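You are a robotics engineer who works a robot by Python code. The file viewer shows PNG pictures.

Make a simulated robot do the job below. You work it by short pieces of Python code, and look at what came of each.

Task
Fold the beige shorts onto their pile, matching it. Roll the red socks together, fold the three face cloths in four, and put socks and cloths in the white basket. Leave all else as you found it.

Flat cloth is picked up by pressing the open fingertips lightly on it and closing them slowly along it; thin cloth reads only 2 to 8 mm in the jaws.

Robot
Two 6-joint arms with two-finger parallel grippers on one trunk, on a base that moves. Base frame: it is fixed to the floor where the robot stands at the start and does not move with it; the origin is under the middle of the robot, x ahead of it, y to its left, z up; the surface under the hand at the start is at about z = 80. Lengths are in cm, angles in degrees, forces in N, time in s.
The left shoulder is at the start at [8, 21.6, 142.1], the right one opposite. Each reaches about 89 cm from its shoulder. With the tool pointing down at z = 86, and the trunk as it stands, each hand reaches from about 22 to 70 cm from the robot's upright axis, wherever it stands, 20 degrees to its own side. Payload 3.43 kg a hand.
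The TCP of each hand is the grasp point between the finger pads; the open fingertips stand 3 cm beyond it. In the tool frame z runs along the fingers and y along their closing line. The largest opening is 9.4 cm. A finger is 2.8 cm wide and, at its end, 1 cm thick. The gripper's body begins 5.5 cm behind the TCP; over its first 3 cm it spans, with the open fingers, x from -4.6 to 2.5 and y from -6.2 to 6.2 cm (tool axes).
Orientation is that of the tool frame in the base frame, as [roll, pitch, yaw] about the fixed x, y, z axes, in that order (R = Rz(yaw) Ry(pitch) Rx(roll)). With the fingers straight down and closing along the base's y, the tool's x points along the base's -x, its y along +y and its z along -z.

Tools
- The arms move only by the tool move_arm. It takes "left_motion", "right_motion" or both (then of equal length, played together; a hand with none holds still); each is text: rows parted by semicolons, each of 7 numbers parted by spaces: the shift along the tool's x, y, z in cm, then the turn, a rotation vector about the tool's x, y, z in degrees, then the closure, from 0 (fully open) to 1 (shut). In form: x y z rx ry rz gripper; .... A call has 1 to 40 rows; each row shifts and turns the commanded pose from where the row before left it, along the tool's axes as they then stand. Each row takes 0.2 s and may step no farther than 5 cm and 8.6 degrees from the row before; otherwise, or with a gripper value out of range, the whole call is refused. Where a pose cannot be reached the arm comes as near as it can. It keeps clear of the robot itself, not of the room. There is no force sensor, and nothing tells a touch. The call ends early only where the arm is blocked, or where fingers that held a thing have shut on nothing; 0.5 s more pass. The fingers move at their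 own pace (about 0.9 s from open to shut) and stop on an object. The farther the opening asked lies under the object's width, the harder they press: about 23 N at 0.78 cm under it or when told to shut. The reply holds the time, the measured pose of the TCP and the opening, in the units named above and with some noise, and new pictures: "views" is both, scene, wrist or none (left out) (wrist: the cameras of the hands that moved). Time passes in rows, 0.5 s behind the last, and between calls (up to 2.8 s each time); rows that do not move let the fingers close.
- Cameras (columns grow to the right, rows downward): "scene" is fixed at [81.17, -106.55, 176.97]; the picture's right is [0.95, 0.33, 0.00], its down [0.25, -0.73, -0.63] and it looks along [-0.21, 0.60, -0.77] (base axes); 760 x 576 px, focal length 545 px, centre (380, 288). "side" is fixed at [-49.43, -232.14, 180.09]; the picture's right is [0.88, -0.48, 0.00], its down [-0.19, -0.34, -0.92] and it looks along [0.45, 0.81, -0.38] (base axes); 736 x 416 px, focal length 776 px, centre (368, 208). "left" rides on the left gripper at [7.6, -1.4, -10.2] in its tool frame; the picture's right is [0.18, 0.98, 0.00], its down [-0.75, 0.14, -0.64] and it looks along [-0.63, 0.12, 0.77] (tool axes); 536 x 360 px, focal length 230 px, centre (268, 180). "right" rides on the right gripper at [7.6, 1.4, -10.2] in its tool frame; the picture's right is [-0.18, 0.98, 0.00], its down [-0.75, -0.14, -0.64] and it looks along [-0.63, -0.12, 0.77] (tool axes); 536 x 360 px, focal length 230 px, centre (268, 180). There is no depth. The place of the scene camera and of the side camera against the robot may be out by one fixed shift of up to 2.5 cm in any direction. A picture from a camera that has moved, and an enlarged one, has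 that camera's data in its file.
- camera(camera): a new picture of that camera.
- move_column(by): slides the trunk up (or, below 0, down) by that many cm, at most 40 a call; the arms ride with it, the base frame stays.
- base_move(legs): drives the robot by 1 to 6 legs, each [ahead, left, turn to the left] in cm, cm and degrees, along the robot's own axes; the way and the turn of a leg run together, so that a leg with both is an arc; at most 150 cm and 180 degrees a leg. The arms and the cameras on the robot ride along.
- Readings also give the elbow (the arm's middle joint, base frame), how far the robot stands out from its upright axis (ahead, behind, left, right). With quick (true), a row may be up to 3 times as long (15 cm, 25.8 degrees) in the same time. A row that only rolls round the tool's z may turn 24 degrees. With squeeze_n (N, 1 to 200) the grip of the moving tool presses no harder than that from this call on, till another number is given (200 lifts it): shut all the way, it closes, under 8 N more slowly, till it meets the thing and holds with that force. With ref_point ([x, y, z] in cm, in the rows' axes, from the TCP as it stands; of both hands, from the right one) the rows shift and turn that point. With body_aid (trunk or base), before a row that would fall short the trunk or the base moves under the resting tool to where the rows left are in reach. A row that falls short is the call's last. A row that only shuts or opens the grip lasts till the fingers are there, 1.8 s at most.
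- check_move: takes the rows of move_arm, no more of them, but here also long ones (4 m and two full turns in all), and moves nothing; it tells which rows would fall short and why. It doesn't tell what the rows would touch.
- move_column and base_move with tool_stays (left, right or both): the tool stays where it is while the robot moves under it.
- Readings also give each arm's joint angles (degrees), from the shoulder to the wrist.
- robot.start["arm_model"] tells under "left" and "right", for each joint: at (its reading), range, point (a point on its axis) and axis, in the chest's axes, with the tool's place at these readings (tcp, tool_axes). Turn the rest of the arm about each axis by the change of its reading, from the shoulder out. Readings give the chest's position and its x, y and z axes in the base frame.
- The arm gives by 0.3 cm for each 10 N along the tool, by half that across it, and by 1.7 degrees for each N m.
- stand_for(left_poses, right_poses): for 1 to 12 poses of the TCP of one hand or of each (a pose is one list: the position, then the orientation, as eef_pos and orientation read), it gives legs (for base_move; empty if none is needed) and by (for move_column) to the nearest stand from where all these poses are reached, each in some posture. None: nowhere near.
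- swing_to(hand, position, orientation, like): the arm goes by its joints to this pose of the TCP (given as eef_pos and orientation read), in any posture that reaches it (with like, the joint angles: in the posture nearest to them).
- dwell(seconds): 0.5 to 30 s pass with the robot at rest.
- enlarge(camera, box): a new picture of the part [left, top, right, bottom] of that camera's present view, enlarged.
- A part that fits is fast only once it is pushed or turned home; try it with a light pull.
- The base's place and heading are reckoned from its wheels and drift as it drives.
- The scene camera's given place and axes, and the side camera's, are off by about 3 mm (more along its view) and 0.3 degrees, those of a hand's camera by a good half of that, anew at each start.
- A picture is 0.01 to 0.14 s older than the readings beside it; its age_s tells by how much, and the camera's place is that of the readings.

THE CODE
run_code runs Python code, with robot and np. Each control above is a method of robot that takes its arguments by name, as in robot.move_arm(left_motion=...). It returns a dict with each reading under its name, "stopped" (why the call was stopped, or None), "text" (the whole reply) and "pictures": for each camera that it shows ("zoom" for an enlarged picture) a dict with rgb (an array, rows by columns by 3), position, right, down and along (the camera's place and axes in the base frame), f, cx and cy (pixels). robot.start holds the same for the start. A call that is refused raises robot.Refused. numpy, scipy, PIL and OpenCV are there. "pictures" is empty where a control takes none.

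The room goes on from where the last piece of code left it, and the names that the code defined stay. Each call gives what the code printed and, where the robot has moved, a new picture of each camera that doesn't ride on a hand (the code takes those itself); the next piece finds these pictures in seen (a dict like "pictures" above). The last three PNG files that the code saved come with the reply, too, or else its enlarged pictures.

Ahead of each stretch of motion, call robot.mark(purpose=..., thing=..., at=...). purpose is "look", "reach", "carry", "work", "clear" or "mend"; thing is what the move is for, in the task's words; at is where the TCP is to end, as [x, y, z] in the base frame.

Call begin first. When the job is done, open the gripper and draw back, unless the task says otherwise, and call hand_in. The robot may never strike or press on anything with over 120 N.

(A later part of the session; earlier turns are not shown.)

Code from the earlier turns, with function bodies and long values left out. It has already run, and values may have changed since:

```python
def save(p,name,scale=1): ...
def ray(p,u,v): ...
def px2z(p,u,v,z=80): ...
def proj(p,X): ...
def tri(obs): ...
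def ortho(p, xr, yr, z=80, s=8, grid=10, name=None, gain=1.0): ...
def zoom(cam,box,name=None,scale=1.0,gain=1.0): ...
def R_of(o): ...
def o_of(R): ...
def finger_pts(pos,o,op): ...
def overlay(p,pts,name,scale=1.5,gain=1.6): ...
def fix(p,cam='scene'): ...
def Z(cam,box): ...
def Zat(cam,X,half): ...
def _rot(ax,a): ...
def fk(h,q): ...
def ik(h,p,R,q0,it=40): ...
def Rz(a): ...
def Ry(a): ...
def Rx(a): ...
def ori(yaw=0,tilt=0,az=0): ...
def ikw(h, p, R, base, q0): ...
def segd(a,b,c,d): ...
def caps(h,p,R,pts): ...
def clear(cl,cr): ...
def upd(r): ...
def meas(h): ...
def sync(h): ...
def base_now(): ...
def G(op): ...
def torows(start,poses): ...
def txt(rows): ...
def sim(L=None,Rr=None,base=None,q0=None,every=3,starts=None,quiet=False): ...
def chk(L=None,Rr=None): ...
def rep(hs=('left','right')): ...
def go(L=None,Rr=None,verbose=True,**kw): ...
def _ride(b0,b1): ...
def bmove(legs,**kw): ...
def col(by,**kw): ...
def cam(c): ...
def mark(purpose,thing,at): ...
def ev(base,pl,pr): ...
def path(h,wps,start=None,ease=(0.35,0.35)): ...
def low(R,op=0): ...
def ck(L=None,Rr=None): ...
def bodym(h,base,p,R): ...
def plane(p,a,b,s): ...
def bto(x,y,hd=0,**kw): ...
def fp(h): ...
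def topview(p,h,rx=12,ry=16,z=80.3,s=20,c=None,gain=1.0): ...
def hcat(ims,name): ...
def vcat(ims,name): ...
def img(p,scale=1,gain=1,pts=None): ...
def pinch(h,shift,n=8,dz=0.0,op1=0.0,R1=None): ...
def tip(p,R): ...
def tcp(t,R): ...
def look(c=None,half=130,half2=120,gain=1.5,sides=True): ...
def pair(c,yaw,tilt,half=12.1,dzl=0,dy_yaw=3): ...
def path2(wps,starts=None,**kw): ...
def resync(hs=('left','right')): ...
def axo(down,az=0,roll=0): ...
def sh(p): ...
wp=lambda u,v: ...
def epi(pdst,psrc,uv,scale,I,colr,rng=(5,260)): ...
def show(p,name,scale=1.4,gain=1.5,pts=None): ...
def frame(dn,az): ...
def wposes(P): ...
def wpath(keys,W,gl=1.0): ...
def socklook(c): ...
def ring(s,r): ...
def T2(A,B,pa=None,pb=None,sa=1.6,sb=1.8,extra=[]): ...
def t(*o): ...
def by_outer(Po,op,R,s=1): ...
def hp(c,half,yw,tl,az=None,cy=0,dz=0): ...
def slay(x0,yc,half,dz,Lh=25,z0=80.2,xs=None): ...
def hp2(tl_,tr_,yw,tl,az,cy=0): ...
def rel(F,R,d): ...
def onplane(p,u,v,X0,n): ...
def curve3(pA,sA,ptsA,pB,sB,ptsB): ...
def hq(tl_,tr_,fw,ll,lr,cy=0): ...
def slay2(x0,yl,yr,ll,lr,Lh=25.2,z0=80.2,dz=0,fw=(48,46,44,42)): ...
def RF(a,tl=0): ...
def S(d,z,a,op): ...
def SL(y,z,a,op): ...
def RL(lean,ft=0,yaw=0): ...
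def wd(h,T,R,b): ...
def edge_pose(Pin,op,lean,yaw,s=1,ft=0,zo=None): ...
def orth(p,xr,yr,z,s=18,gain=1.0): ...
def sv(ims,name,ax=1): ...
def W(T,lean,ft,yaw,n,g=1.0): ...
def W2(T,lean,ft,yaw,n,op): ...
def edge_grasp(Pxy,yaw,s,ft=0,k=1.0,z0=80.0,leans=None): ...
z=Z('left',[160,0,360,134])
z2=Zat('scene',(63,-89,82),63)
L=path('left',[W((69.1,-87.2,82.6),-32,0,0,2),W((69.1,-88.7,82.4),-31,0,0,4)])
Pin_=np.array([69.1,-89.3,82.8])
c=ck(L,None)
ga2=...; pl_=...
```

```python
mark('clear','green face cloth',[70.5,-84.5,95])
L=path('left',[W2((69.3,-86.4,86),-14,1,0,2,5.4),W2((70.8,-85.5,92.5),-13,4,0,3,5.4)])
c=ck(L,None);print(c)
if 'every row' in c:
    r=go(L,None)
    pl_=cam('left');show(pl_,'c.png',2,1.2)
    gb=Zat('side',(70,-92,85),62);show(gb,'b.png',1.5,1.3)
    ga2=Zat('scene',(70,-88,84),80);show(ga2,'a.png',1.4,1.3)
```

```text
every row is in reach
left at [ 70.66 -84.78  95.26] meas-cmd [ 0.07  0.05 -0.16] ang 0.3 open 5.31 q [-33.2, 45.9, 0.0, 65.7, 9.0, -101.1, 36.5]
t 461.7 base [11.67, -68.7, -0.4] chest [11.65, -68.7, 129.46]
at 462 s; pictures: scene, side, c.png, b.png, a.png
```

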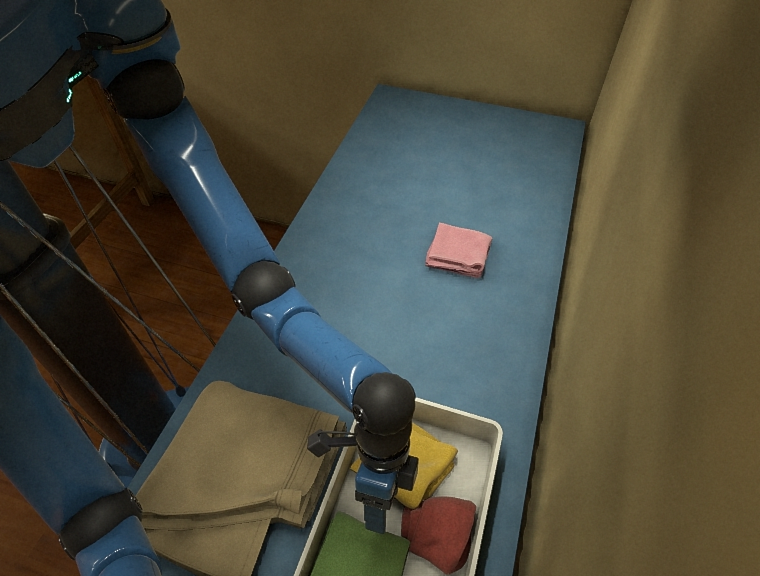

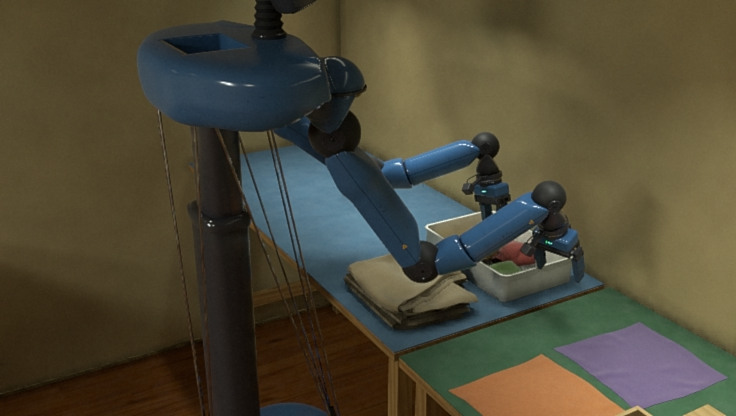

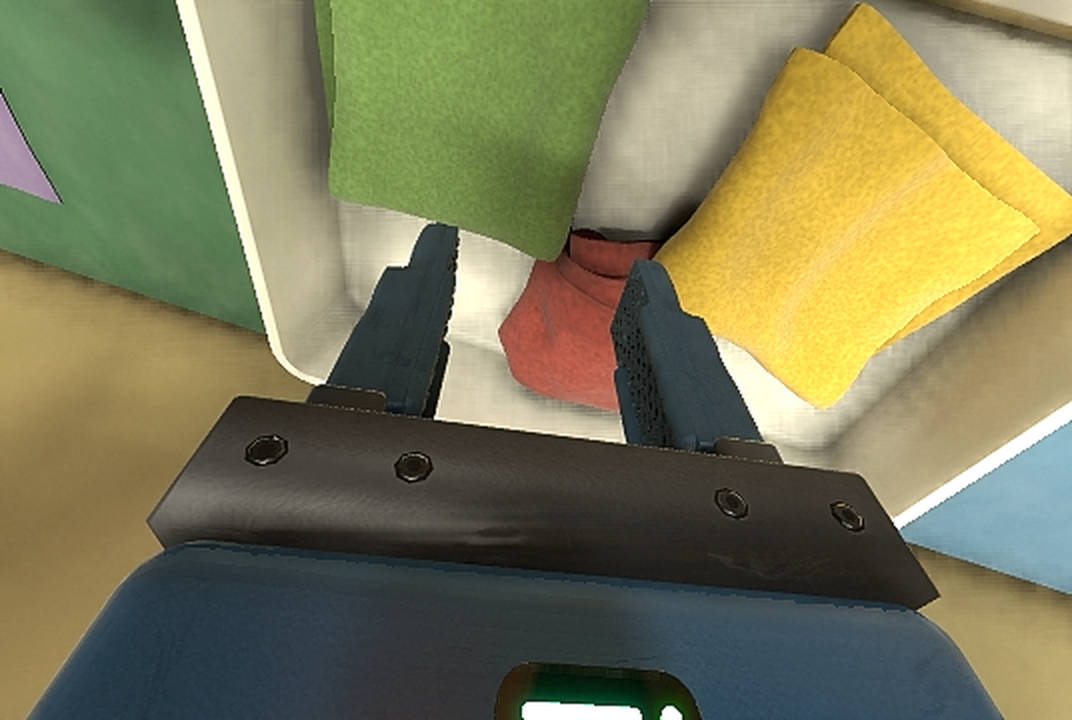

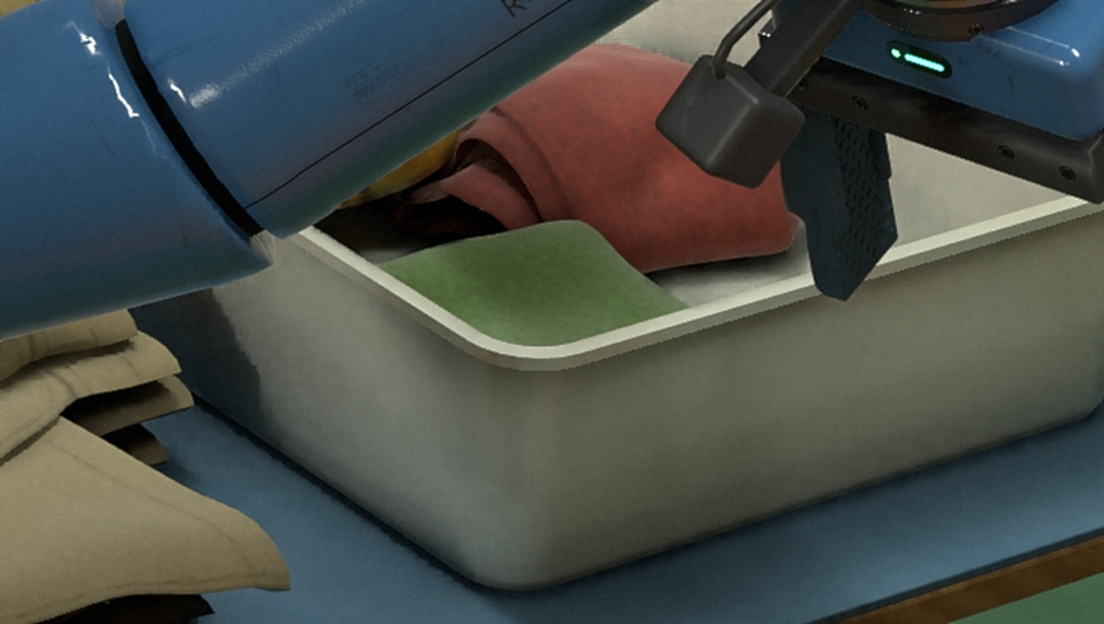

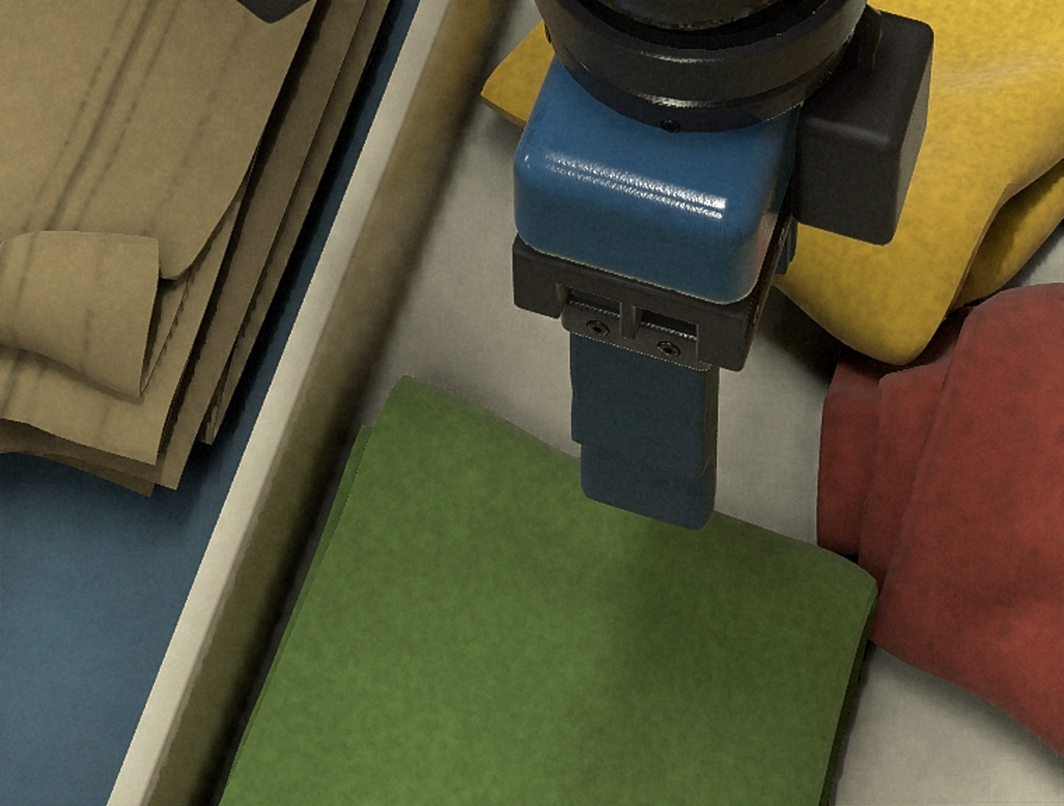

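```python
L=path('left',[W2((73.8,-68,93),-12,11,0,5,5.4),W2((74,-43,91.5),-12,15,1,7,5.4),W2((69.3,-15.7,87.4),-15,8,1,9,5.4)])
sim(L,None,every=4)
c=ck(L,None);print(c)
if 'every row' in c:
    mark('reach','pink face cloth',L[-1][0].round(1).tolist())
    r=go(L,None)
    ga2=Zat('scene',(72,-84,83),120);show(ga2,'a.png',1.4,1.1)
    pl_=cam('left');show(pl_,'c.png',1.7,1.0)
    sv([orth(pl_,(58,80),(-30,-8),81.5,30,1.0)],'b.png')
```

```text
0 |l p[71, -83, 95] q[-32, 44, 70, 8, -102, 35] ez106 dq5 clr20
 4 |l p[73, -67, 96] q[-17, 34, 89, 8, -108, 23] ez102 dq4 clr29
 8 |l p[73, -53, 95] q[-1, 29, 97, 12, -111, 9] ez99 dq4 clr30
12 |l p[73, -39, 94] q[15, 29, 93, 16, -110, -5] ez100 dq4 clr30
16 |l p[71, -24, 92] q[31, 35, 79, 18, -110, -21] ez102 dq4 clr30
20 |l p[69, -15, 90] q[40, 44, 60, 17, -106, -32] ez106 dq4 clr30
left rows 21 max step 4.3 cm 1.4 deg; worst ik 0.00, min clearance 19.9
every row is in reach
left at [ 68.75 -14.95  90.13] meas-cmd [-0.12 -0.01 -0.14] ang 0.4 open 5.31 q [39.6, 43.6, 0.0, 60.1, 17.5, -106.3, -32.6]
t 466.8 base [11.67, -68.7, -0.4] chest [11.66, -68.67, 129.46]
at 467 s; pictures: scene, side, a.png, c.png, b.png
```

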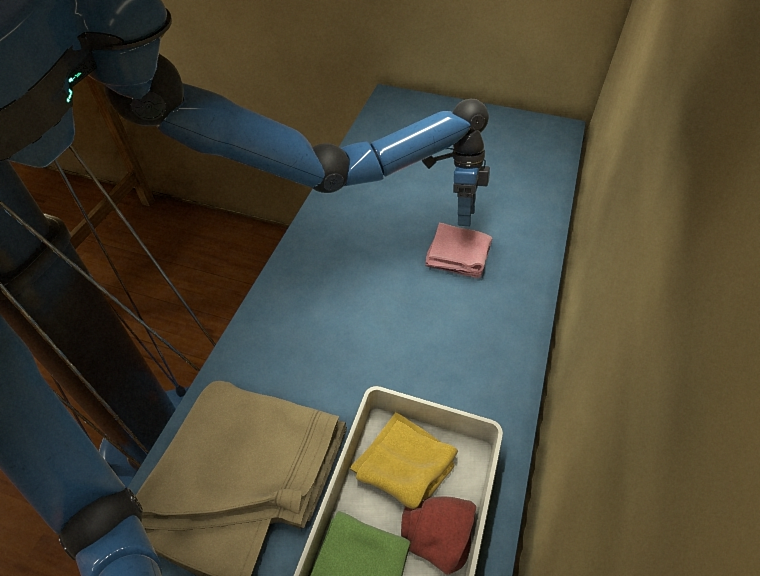

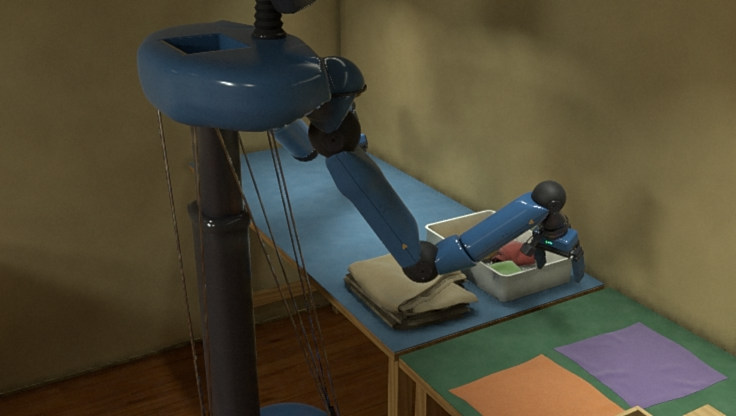

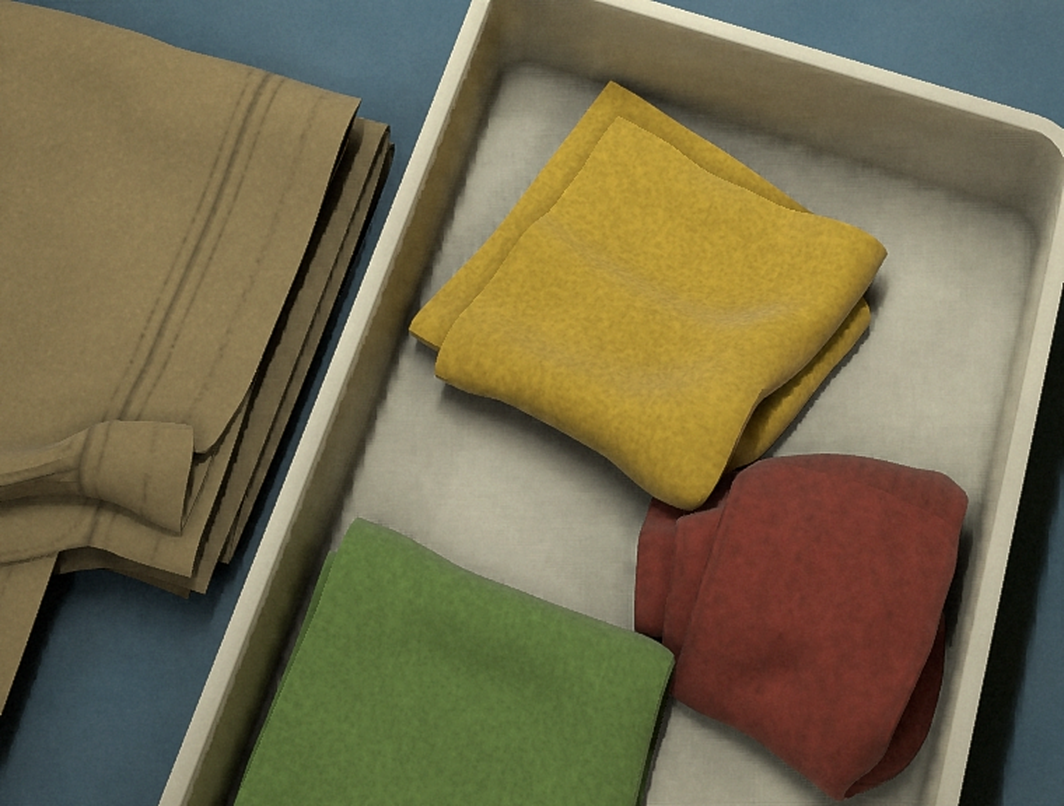

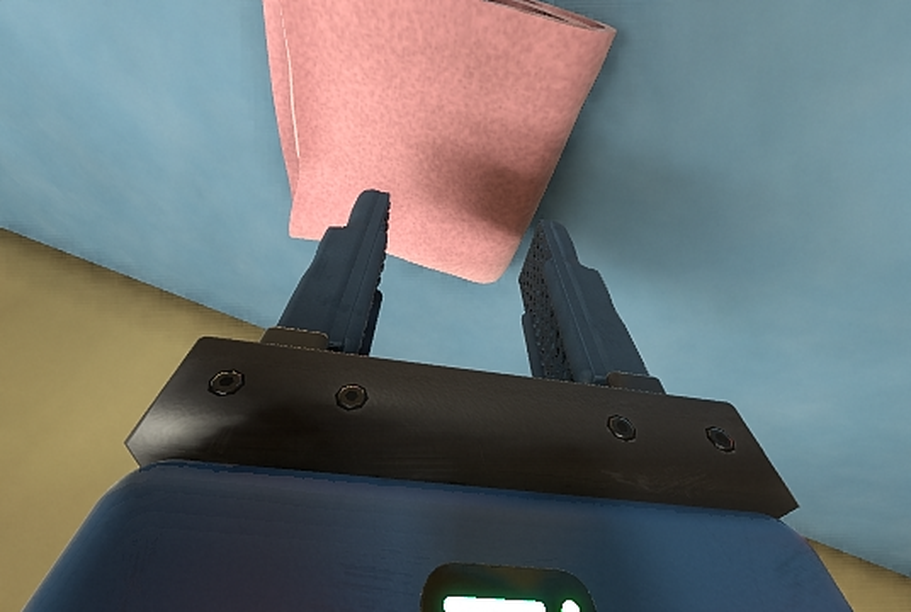

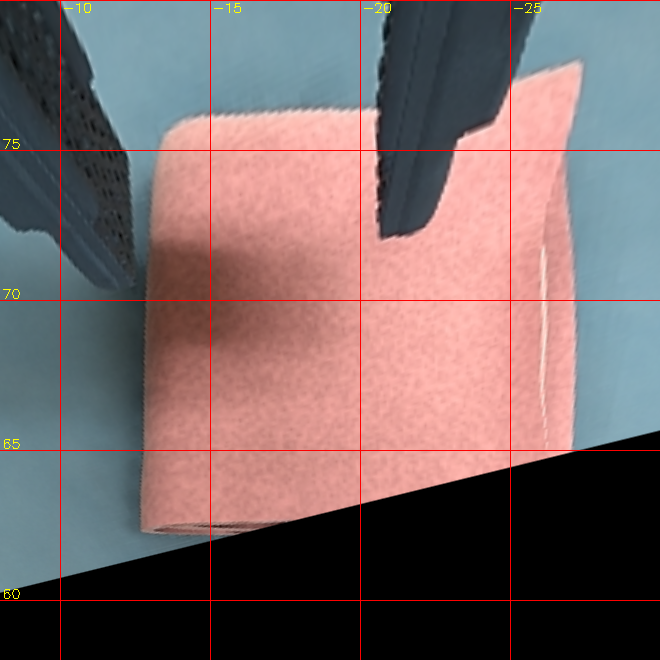

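```python
P0,cl=edge_grasp((68.8,-17.2),-1,-1,4.5,z0=80.12,leans=[16,17.3,18.8,20.4,21.8,23,23.8,24])
print([round(float(P[0][2]-low(P[1],(1-P[2])*9.4)),2) for P in [P0]+cl])
Rm=RL(-15,6,0)
L=path('left',[(P0[0]+np.array([0.0,0,2.3]),Rm,P0[2],3),(P0[0],P0[1],P0[2],4)])
sim(L+cl,None,every=4)
c=ck(L+cl,None);print(c)
if 'every row' in c:
    mark('reach','pink face cloth',P0[0].round(1).tolist())
    r=go(L+cl,None)
    ga2=Zat('scene',(69,-17,83),64);show(ga2,'a.png',1.4,1.2)
    pl_=cam('left');show(pl_,'c.png',1.7,1.0)
```

```text
[80.2, 80.13, 80.16, 80.19, 80.24, 80.29, 80.37, 80.43, 80.57, 80.73, 80.92]
 0 |l p[69, -15, 89] q[40, 44, 57, 17, -105, -34] ez106 dq3 clr30
 4 |l p[69, -14, 85] q[40, 47, 45, 15, -97, -38] ez107 dq2 clr30
 8 |l p[69, -14, 84] q[40, 49, 39, 16, -95, -39] ez109 dq1 clr30
12 |l p[69, -15, 84] q[41, 53, 29, 20, -94, -41] ez111 dq2 clr30
16 |l p[69, -15, 84] q[41, 53, 30, 21, -95, -41] ez111 dq0 clr30
left rows 17 max step 1.7 cm 1.6 deg; worst ik 0.01, min clearance 30.1
every row is in reach
left at [ 68.46 -15.33  84.09] meas-cmd [-0.14 -0.04  0.04] ang 0.7 open 1.32 q [41.0, 53.3, 0.0, 28.6, 21.3, -95.1, -41.1]
t 470.9 base [11.67, -68.7, -0.4] chest [11.61, -68.72, 129.46]
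at 471 s; pictures: scene, side, a.png, c.png
```

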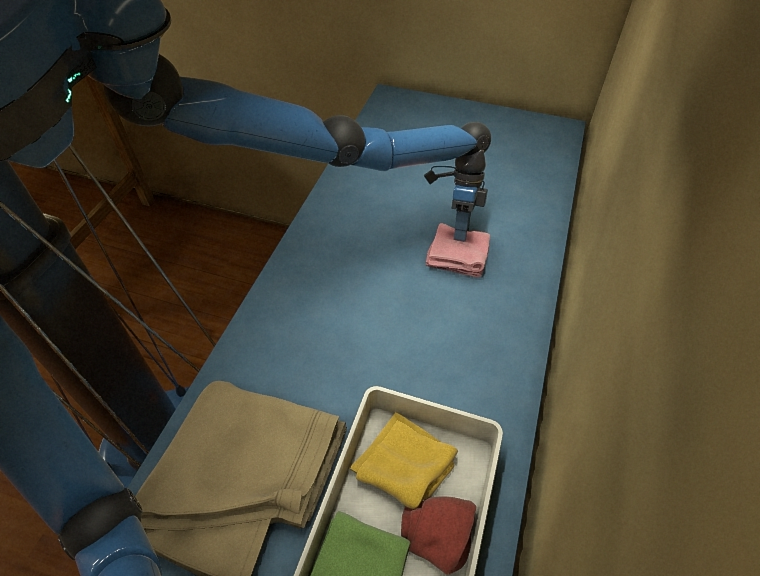

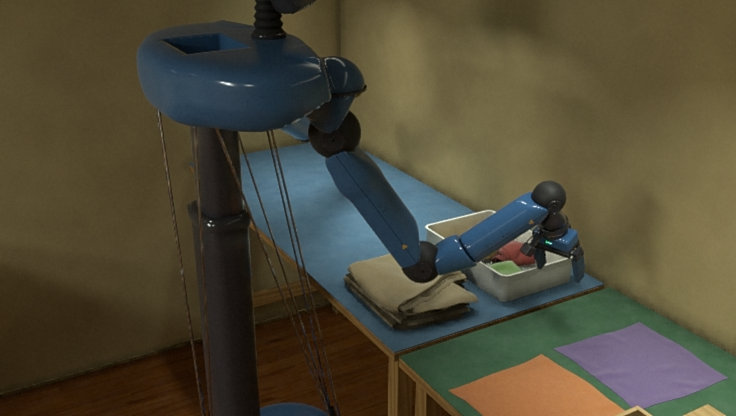

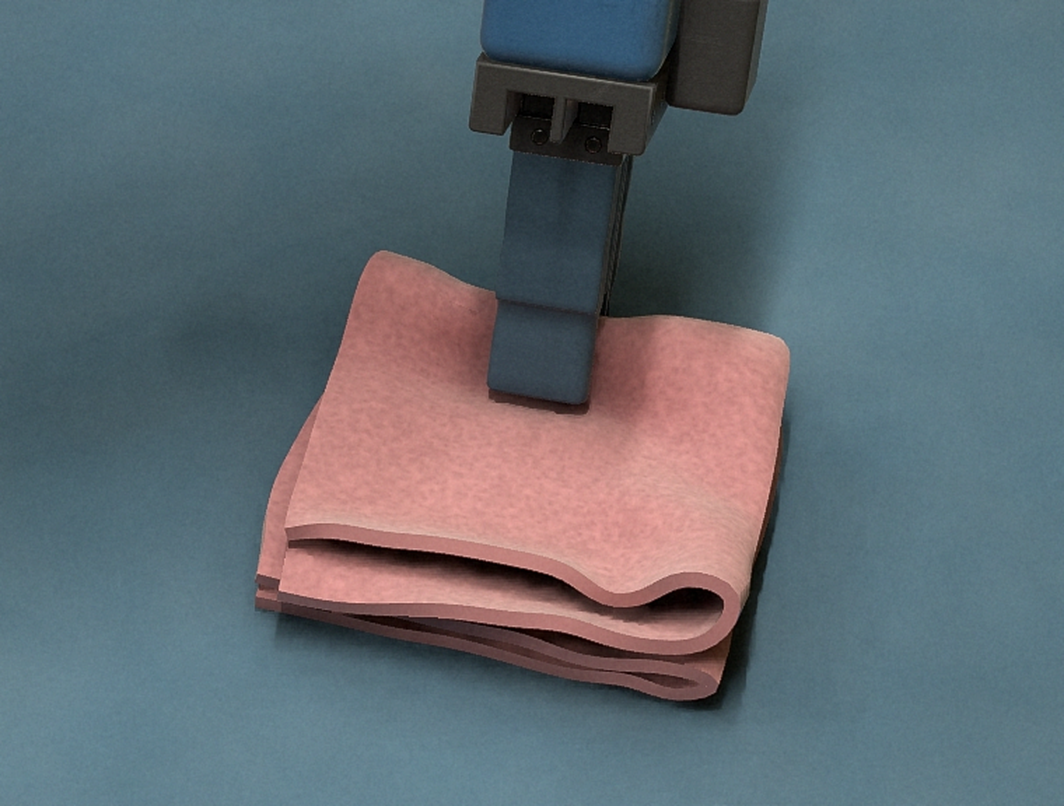

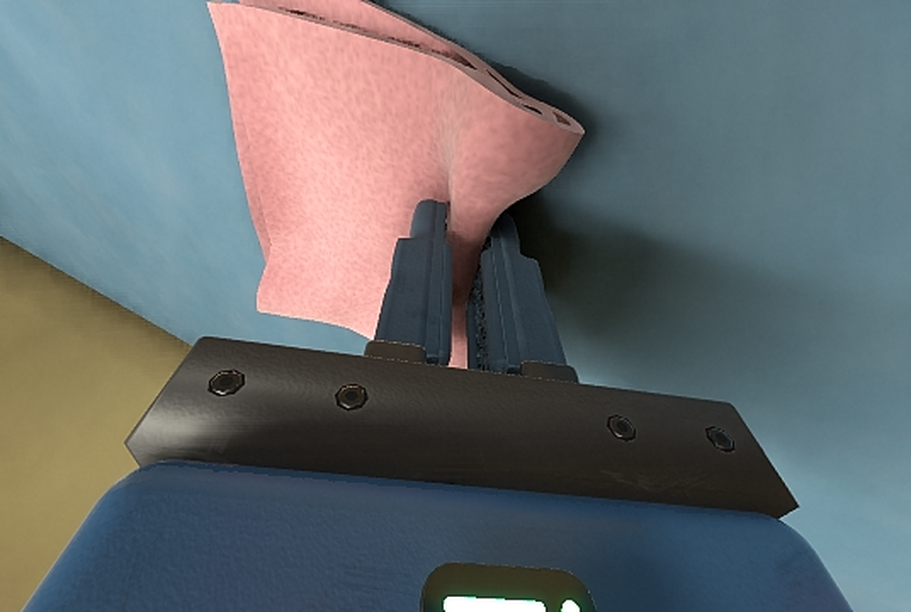

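```python
L=path('left',[W((68.9,-18.5,86.5),-24,7,-1,4),W((71,-24,95.5),-22,15,0,5),W((76.5,-39,101.5),-20,20,1,6),W((78.5,-56,103.3),-22,19,0,6),W((75.5,-77,103),-24,11,-2,7),W((71.3,-92,100.5),-28,5,-1,9)],ease=(0.35,0.2))
sim(L,None,every=4)
c=ck(L,None);print(c)
if 'every row' in c:
    mark('carry','pink face cloth',[69.3,-85.5,87.5])
    r=go(L,None)
    ga2=Zat('scene',(72,-86,92),130);show(ga2,'a.png',1.4,1.1)
    gb=Zat('side',(72,-90,92),62);show(gb,'b.png',1.5,1.3)
    pr=cam('right');pl_=cam('left');hcat([img(pr,1.5,1.1),img(pl_,1.5,1.0)],'c.png')
```

```text
0 |l p[69, -16, 85] q[41, 51, 35, 22, -98, -40] ez109 dq7 clr30
 4 |l p[69, -18, 91] q[40, 43, 61, 25, -110, -31] ez106 dq7 clr30
 7 |l p[70, -21, 97] q[37, 40, 76, 29, -115, -21] ez104 dq5 ERR0.5 clr30
 8 |l p[70, -23, 98] q[36, 39, 81, 30, -115, -18] ez104 dq4 ERR1.0 clr30
 9 |l p[71, -25, 99] q[34, 39, 84, 30, -115, -15] ez104 dq3 ERR1.5 clr30
10 |l p[72, -27, 101] q[31, 39, 87, 30, -115, -11] ez104 dq3 ERR1.7 clr30
11 |l p[73, -30, 102] q[28, 39, 89, 30, -115, -8] ez104 dq4 ERR1.6 clr30
12 |l p[74, -32, 103] q[25, 39, 91, 29, -115, -4] ez103 dq4 ERR1.3 clr30
13 |l p[75, -35, 104] q[21, 38, 93, 28, -115, -1] ez103 dq3 ERR0.9 clr30
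14 |l p[75, -38, 104] q[18, 38, 95, 27, -115, 2] ez103 dq3 ERR0.4 clr30
15 |l p[76, -41, 105] q[15, 38, 95, 26, -115, 5] ez103 dq3 ERR0.4 clr30
16 |l p[76, -44, 105] q[12, 39, 96, 26, -115, 7] ez103 dq3 clr30
20 |l p[78, -55, 106] q[0, 40, 95, 22, -113, 17] ez104 dq3 clr30
24 |l p[76, -68, 106] q[-13, 43, 90, 20, -111, 26] ez105 dq3 clr30
28 |l p[75, -78, 106] q[-23, 46, 82, 19, -108, 33] ez107 dq2 clr28
32 |l p[72, -86, 104] q[-30, 49, 74, 19, -102, 38] ez108 dq2 clr20
36 |l p[71, -91, 103] q[-34, 51, 68, 20, -97, 41] ez109 dq1 clr15
left rows 37 max step 3.3 cm 1.7 deg; worst ik 1.68, min clearance 15.0
left hand would fall short: row 8, 9, 10 (row 8: joint 5 at its end (1 is at the shoulder); short by 0.9 cm and 1.0 degrees; another posture of the arm reaches the last pose; with body_aid the robot looks for a place from which the rows are in reach)
at 471 s; pictures: scene, side
```

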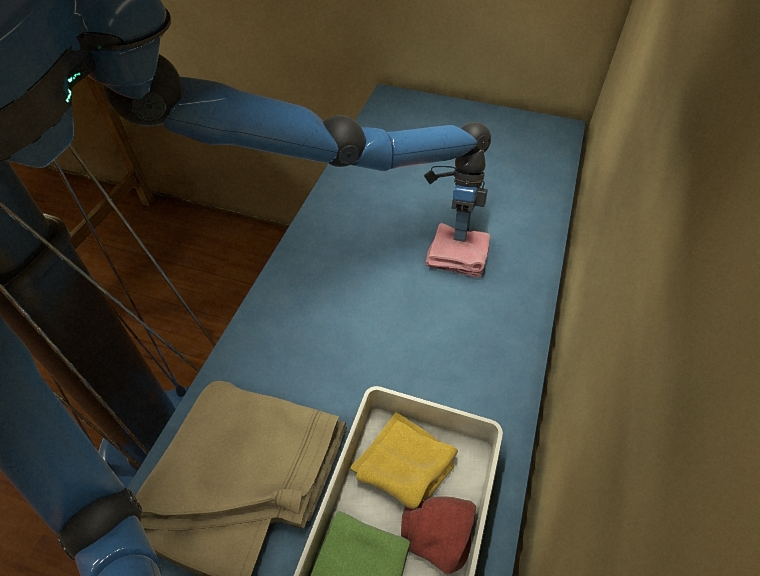

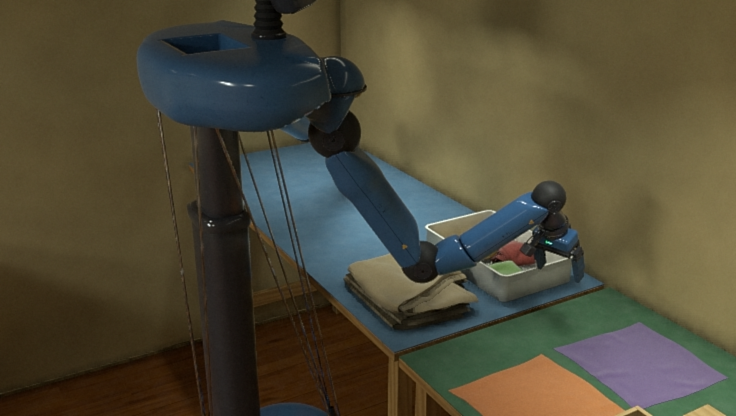

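```python
L=path('left',[W((68.9,-18.5,86.5),-23,7,-1,4),W((72,-23.5,94.5),-18,15,1,5),W((77.5,-39,100.3),-17,20,2,6),W((78.5,-56,103.3),-21,19,0,6),W((75.5,-77,103),-24,11,-2,7),W((71.3,-92,100.5),-28,5,-1,9)],ease=(0.35,0.2))
sim(L,None,every=6)
c=ck(L,None);print(c)
if 'every row' in c:
    mark('carry','pink face cloth',[69.3,-85.5,87.5])
    r=go(L,None)
    ga2=Zat('scene',(72,-86,92),130);show(ga2,'a.png',1.4,1.1)
    gb=Zat('side',(72,-90,92),62);show(gb,'b.png',1.5,1.3)
    pr=cam('right');pl_=cam('left');hcat([img(pr,1.5,1.1),img(pl_,1.5,1.0)],'c.png')
```

```text
0 |l p[69, -16, 85] q[41, 51, 36, 21, -98, -39] ez109 dq7 clr30
 6 |l p[70, -20, 94] q[37, 41, 72, 25, -113, -25] ez104 dq5 clr30
12 |l p[75, -32, 101] q[23, 39, 89, 24, -114, -6] ez103 dq4 clr30
18 |l p[77, -49, 105] q[5, 39, 96, 22, -114, 12] ez104 dq3 clr30
24 |l p[76, -68, 106] q[-13, 43, 90, 19, -112, 26] ez105 dq3 clr29
30 |l p[73, -82, 105] q[-27, 48, 78, 19, -105, 36] ez108 dq2 clr24
36 |l p[71, -91, 103] q[-34, 51, 68, 20, -97, 41] ez109 dq1 clr15
left rows 37 max step 3.3 cm 2.0 deg; worst ik 0.01, min clearance 15.0
every row is in reach
left at [ 71.15 -90.63 103.11] meas-cmd [ 0.09 -0.04 -0.03] ang 0.3 open 1.2 q [-33.7, 50.8, 0.0, 67.3, 20.6, -97.4, 40.8]
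t 478.7 base [11.67, -68.7, -0.4] chest [11.68, -68.71, 129.46]
at 480 s; pictures: scene, side, a.png, b.png, c.png
```

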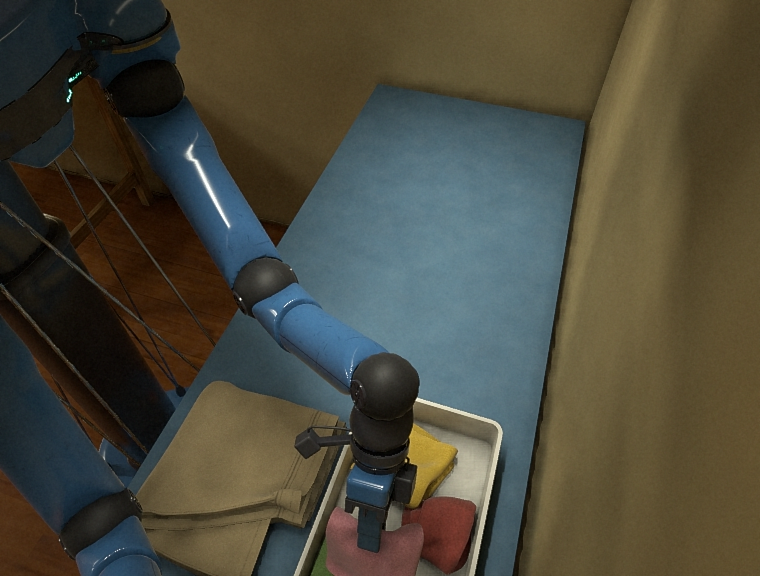

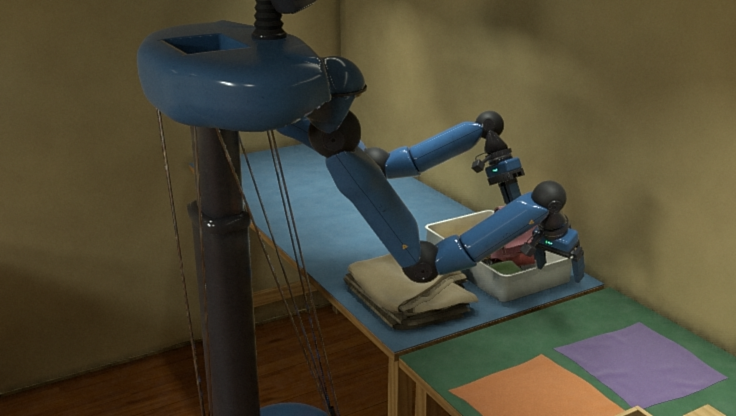

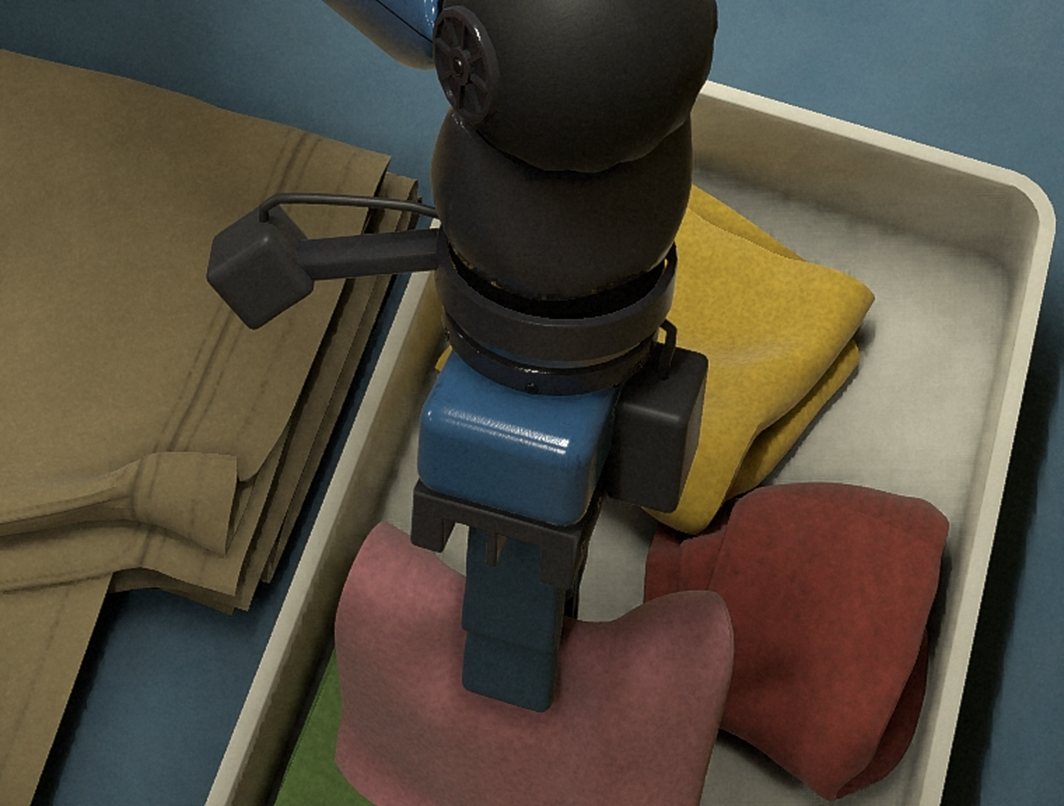

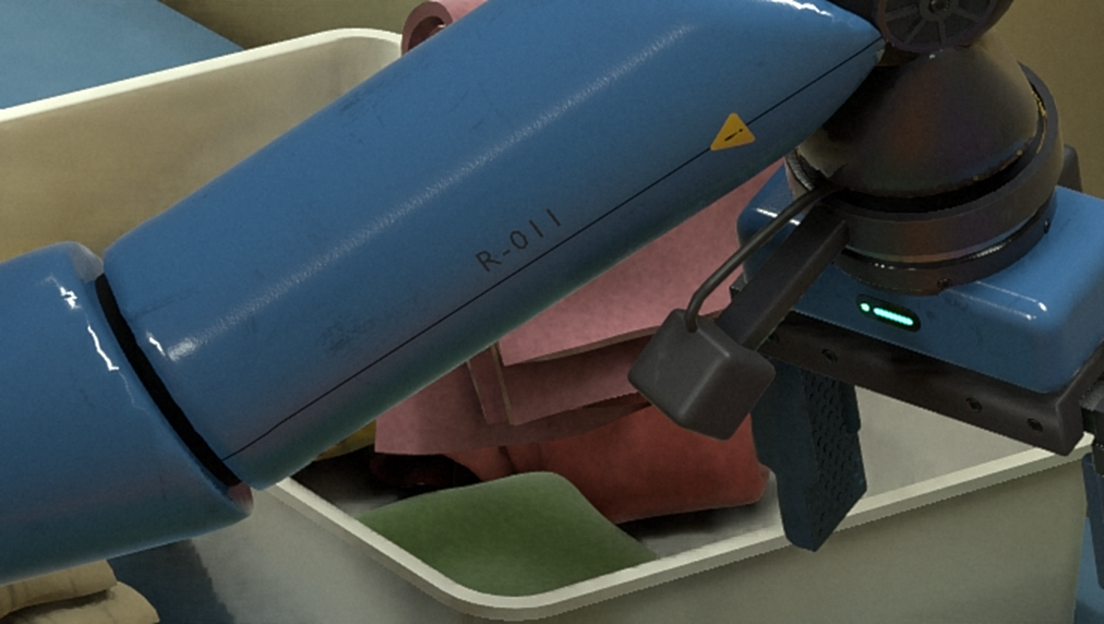

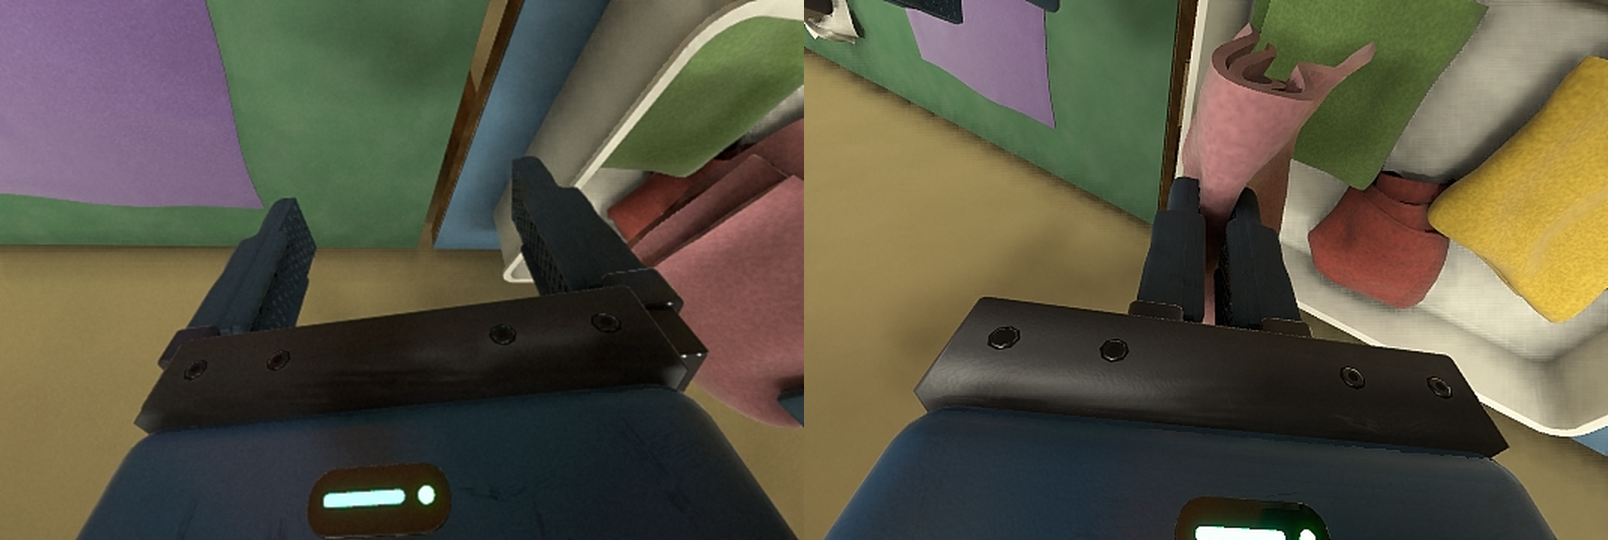

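```python
pl_=cam('left');pr=cam('right');gb=Zat('side',(72,-90,92),62)
zl=Z('left',[230,0,410,160]);show(zl,'a.png',1.8,1.3)
zr=Z('right',[380,60,536,200]);show(zr,'c.png',1.8,1.6)
show(gb,'b.png',1.5,1.5)
print('bottom near',t((sh(gb),1.5,377,452),(pl_,1.5,1375-804,45)))
print('top near',t((sh(gb),1.5,503,362),(pl_,1.5,1250-804,25)),t((pr,1.5,793,175),(pl_,1.5,1250-804,25)))
print('2nd',t((sh(gb),1.5,510,424),(pr,1.5,757,155)))
```

```text
bottom near (array([ 65.71, -89.46,  87.57]), array([0.3, 0.3]))
top near (array([ 65.73, -94.98,  92.82]), array([0.27, 0.27])) (array([ 65.65, -94.99,  92.49]), array([0.11, 0.11]))
2nd (array([ 66.03, -95.56,  91.02]), array([0.04, 0.04]))
at 481 s; pictures: a.png, c.png, b.png
```

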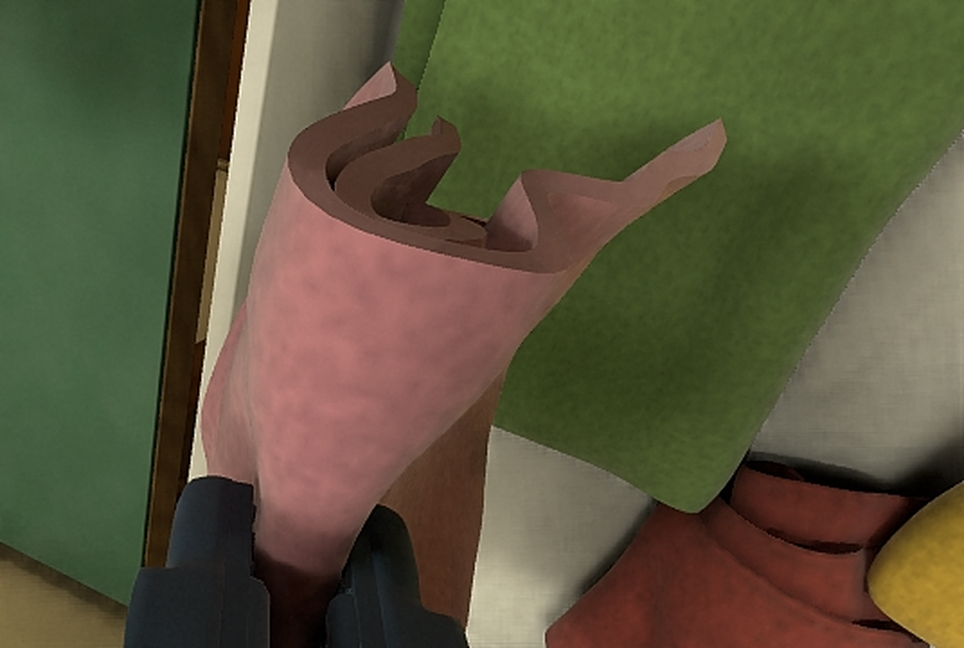

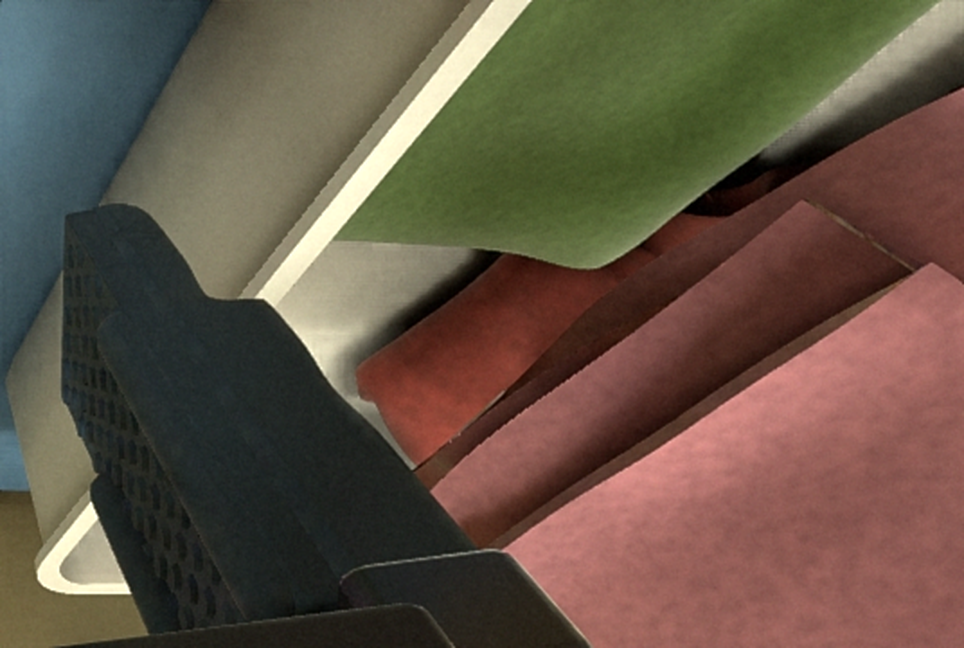

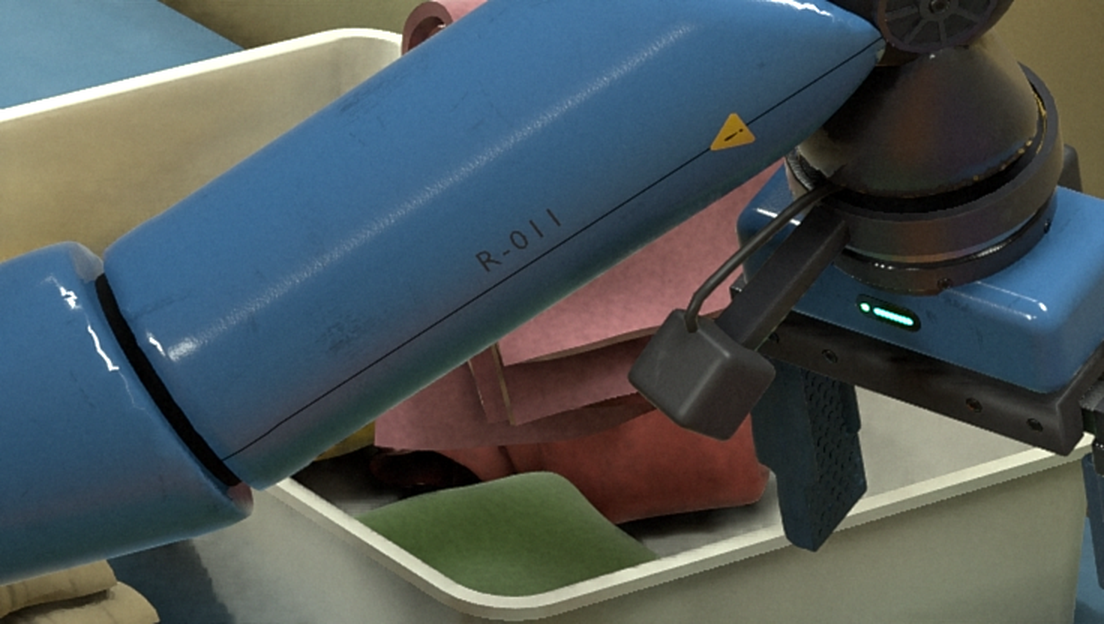

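```python
L=path('left',[W((70.1,-95.5,97.6),-31,4.5,0,4),W((69.5,-99.0,96.2),-34,4.5,0,4)])
L+=path('left',[W((69.4,-95.0,94.4),-35,4.5,0,5),W((69.3,-91.8,91.3),-35,4.5,0,4)],start=L[-1])
sim(L,None,every=4)
c=ck(L,None);print(c)
if 'every row' in c:
    r=go(L,None)
    pl_=cam('left');pr=cam('right')
    gb=Zat('side',(70,-92,87),62);show(gb,'b.png',1.5,1.4)
    zl=Z('left',[190,0,410,180]);show(zl,'a.png',1.8,1.3)
    hcat([img(pr,1.5,1.1),img(pl_,1.5,1.0)],'c.png')
```

```text
0 |l p[71, -91, 103] q[-34, 50, 68, 21, -96, 41] ez109 dq1 clr14
 4 |l p[70, -95, 100] q[-37, 49, 62, 22, -88, 43] ez109 dq2 clr11
 8 |l p[69, -97, 98] q[-38, 49, 59, 23, -83, 42] ez109 dq1 clr10
12 |l p[69, -93, 97] q[-35, 44, 67, 25, -85, 41] ez106 dq2 clr13
16 |l p[69, -90, 94] q[-33, 39, 70, 26, -85, 38] ez104 dq1 clr16
left rows 17 max step 1.4 cm 0.8 deg; worst ik 0.01, min clearance 9.2
every row is in reach
left at [ 69.05 -90.14  93.66] meas-cmd [-0.01 -0.06 -0.09] ang 0.1 open 1.2 q [-32.8, 39.1, 0.0, 69.8, 26.0, -84.6, 37.7]
t 484.5 base [11.67, -68.7, -0.4] chest [11.66, -68.71, 129.46]
at 485 s; pictures: scene, side, b.png, a.png, c.png
```

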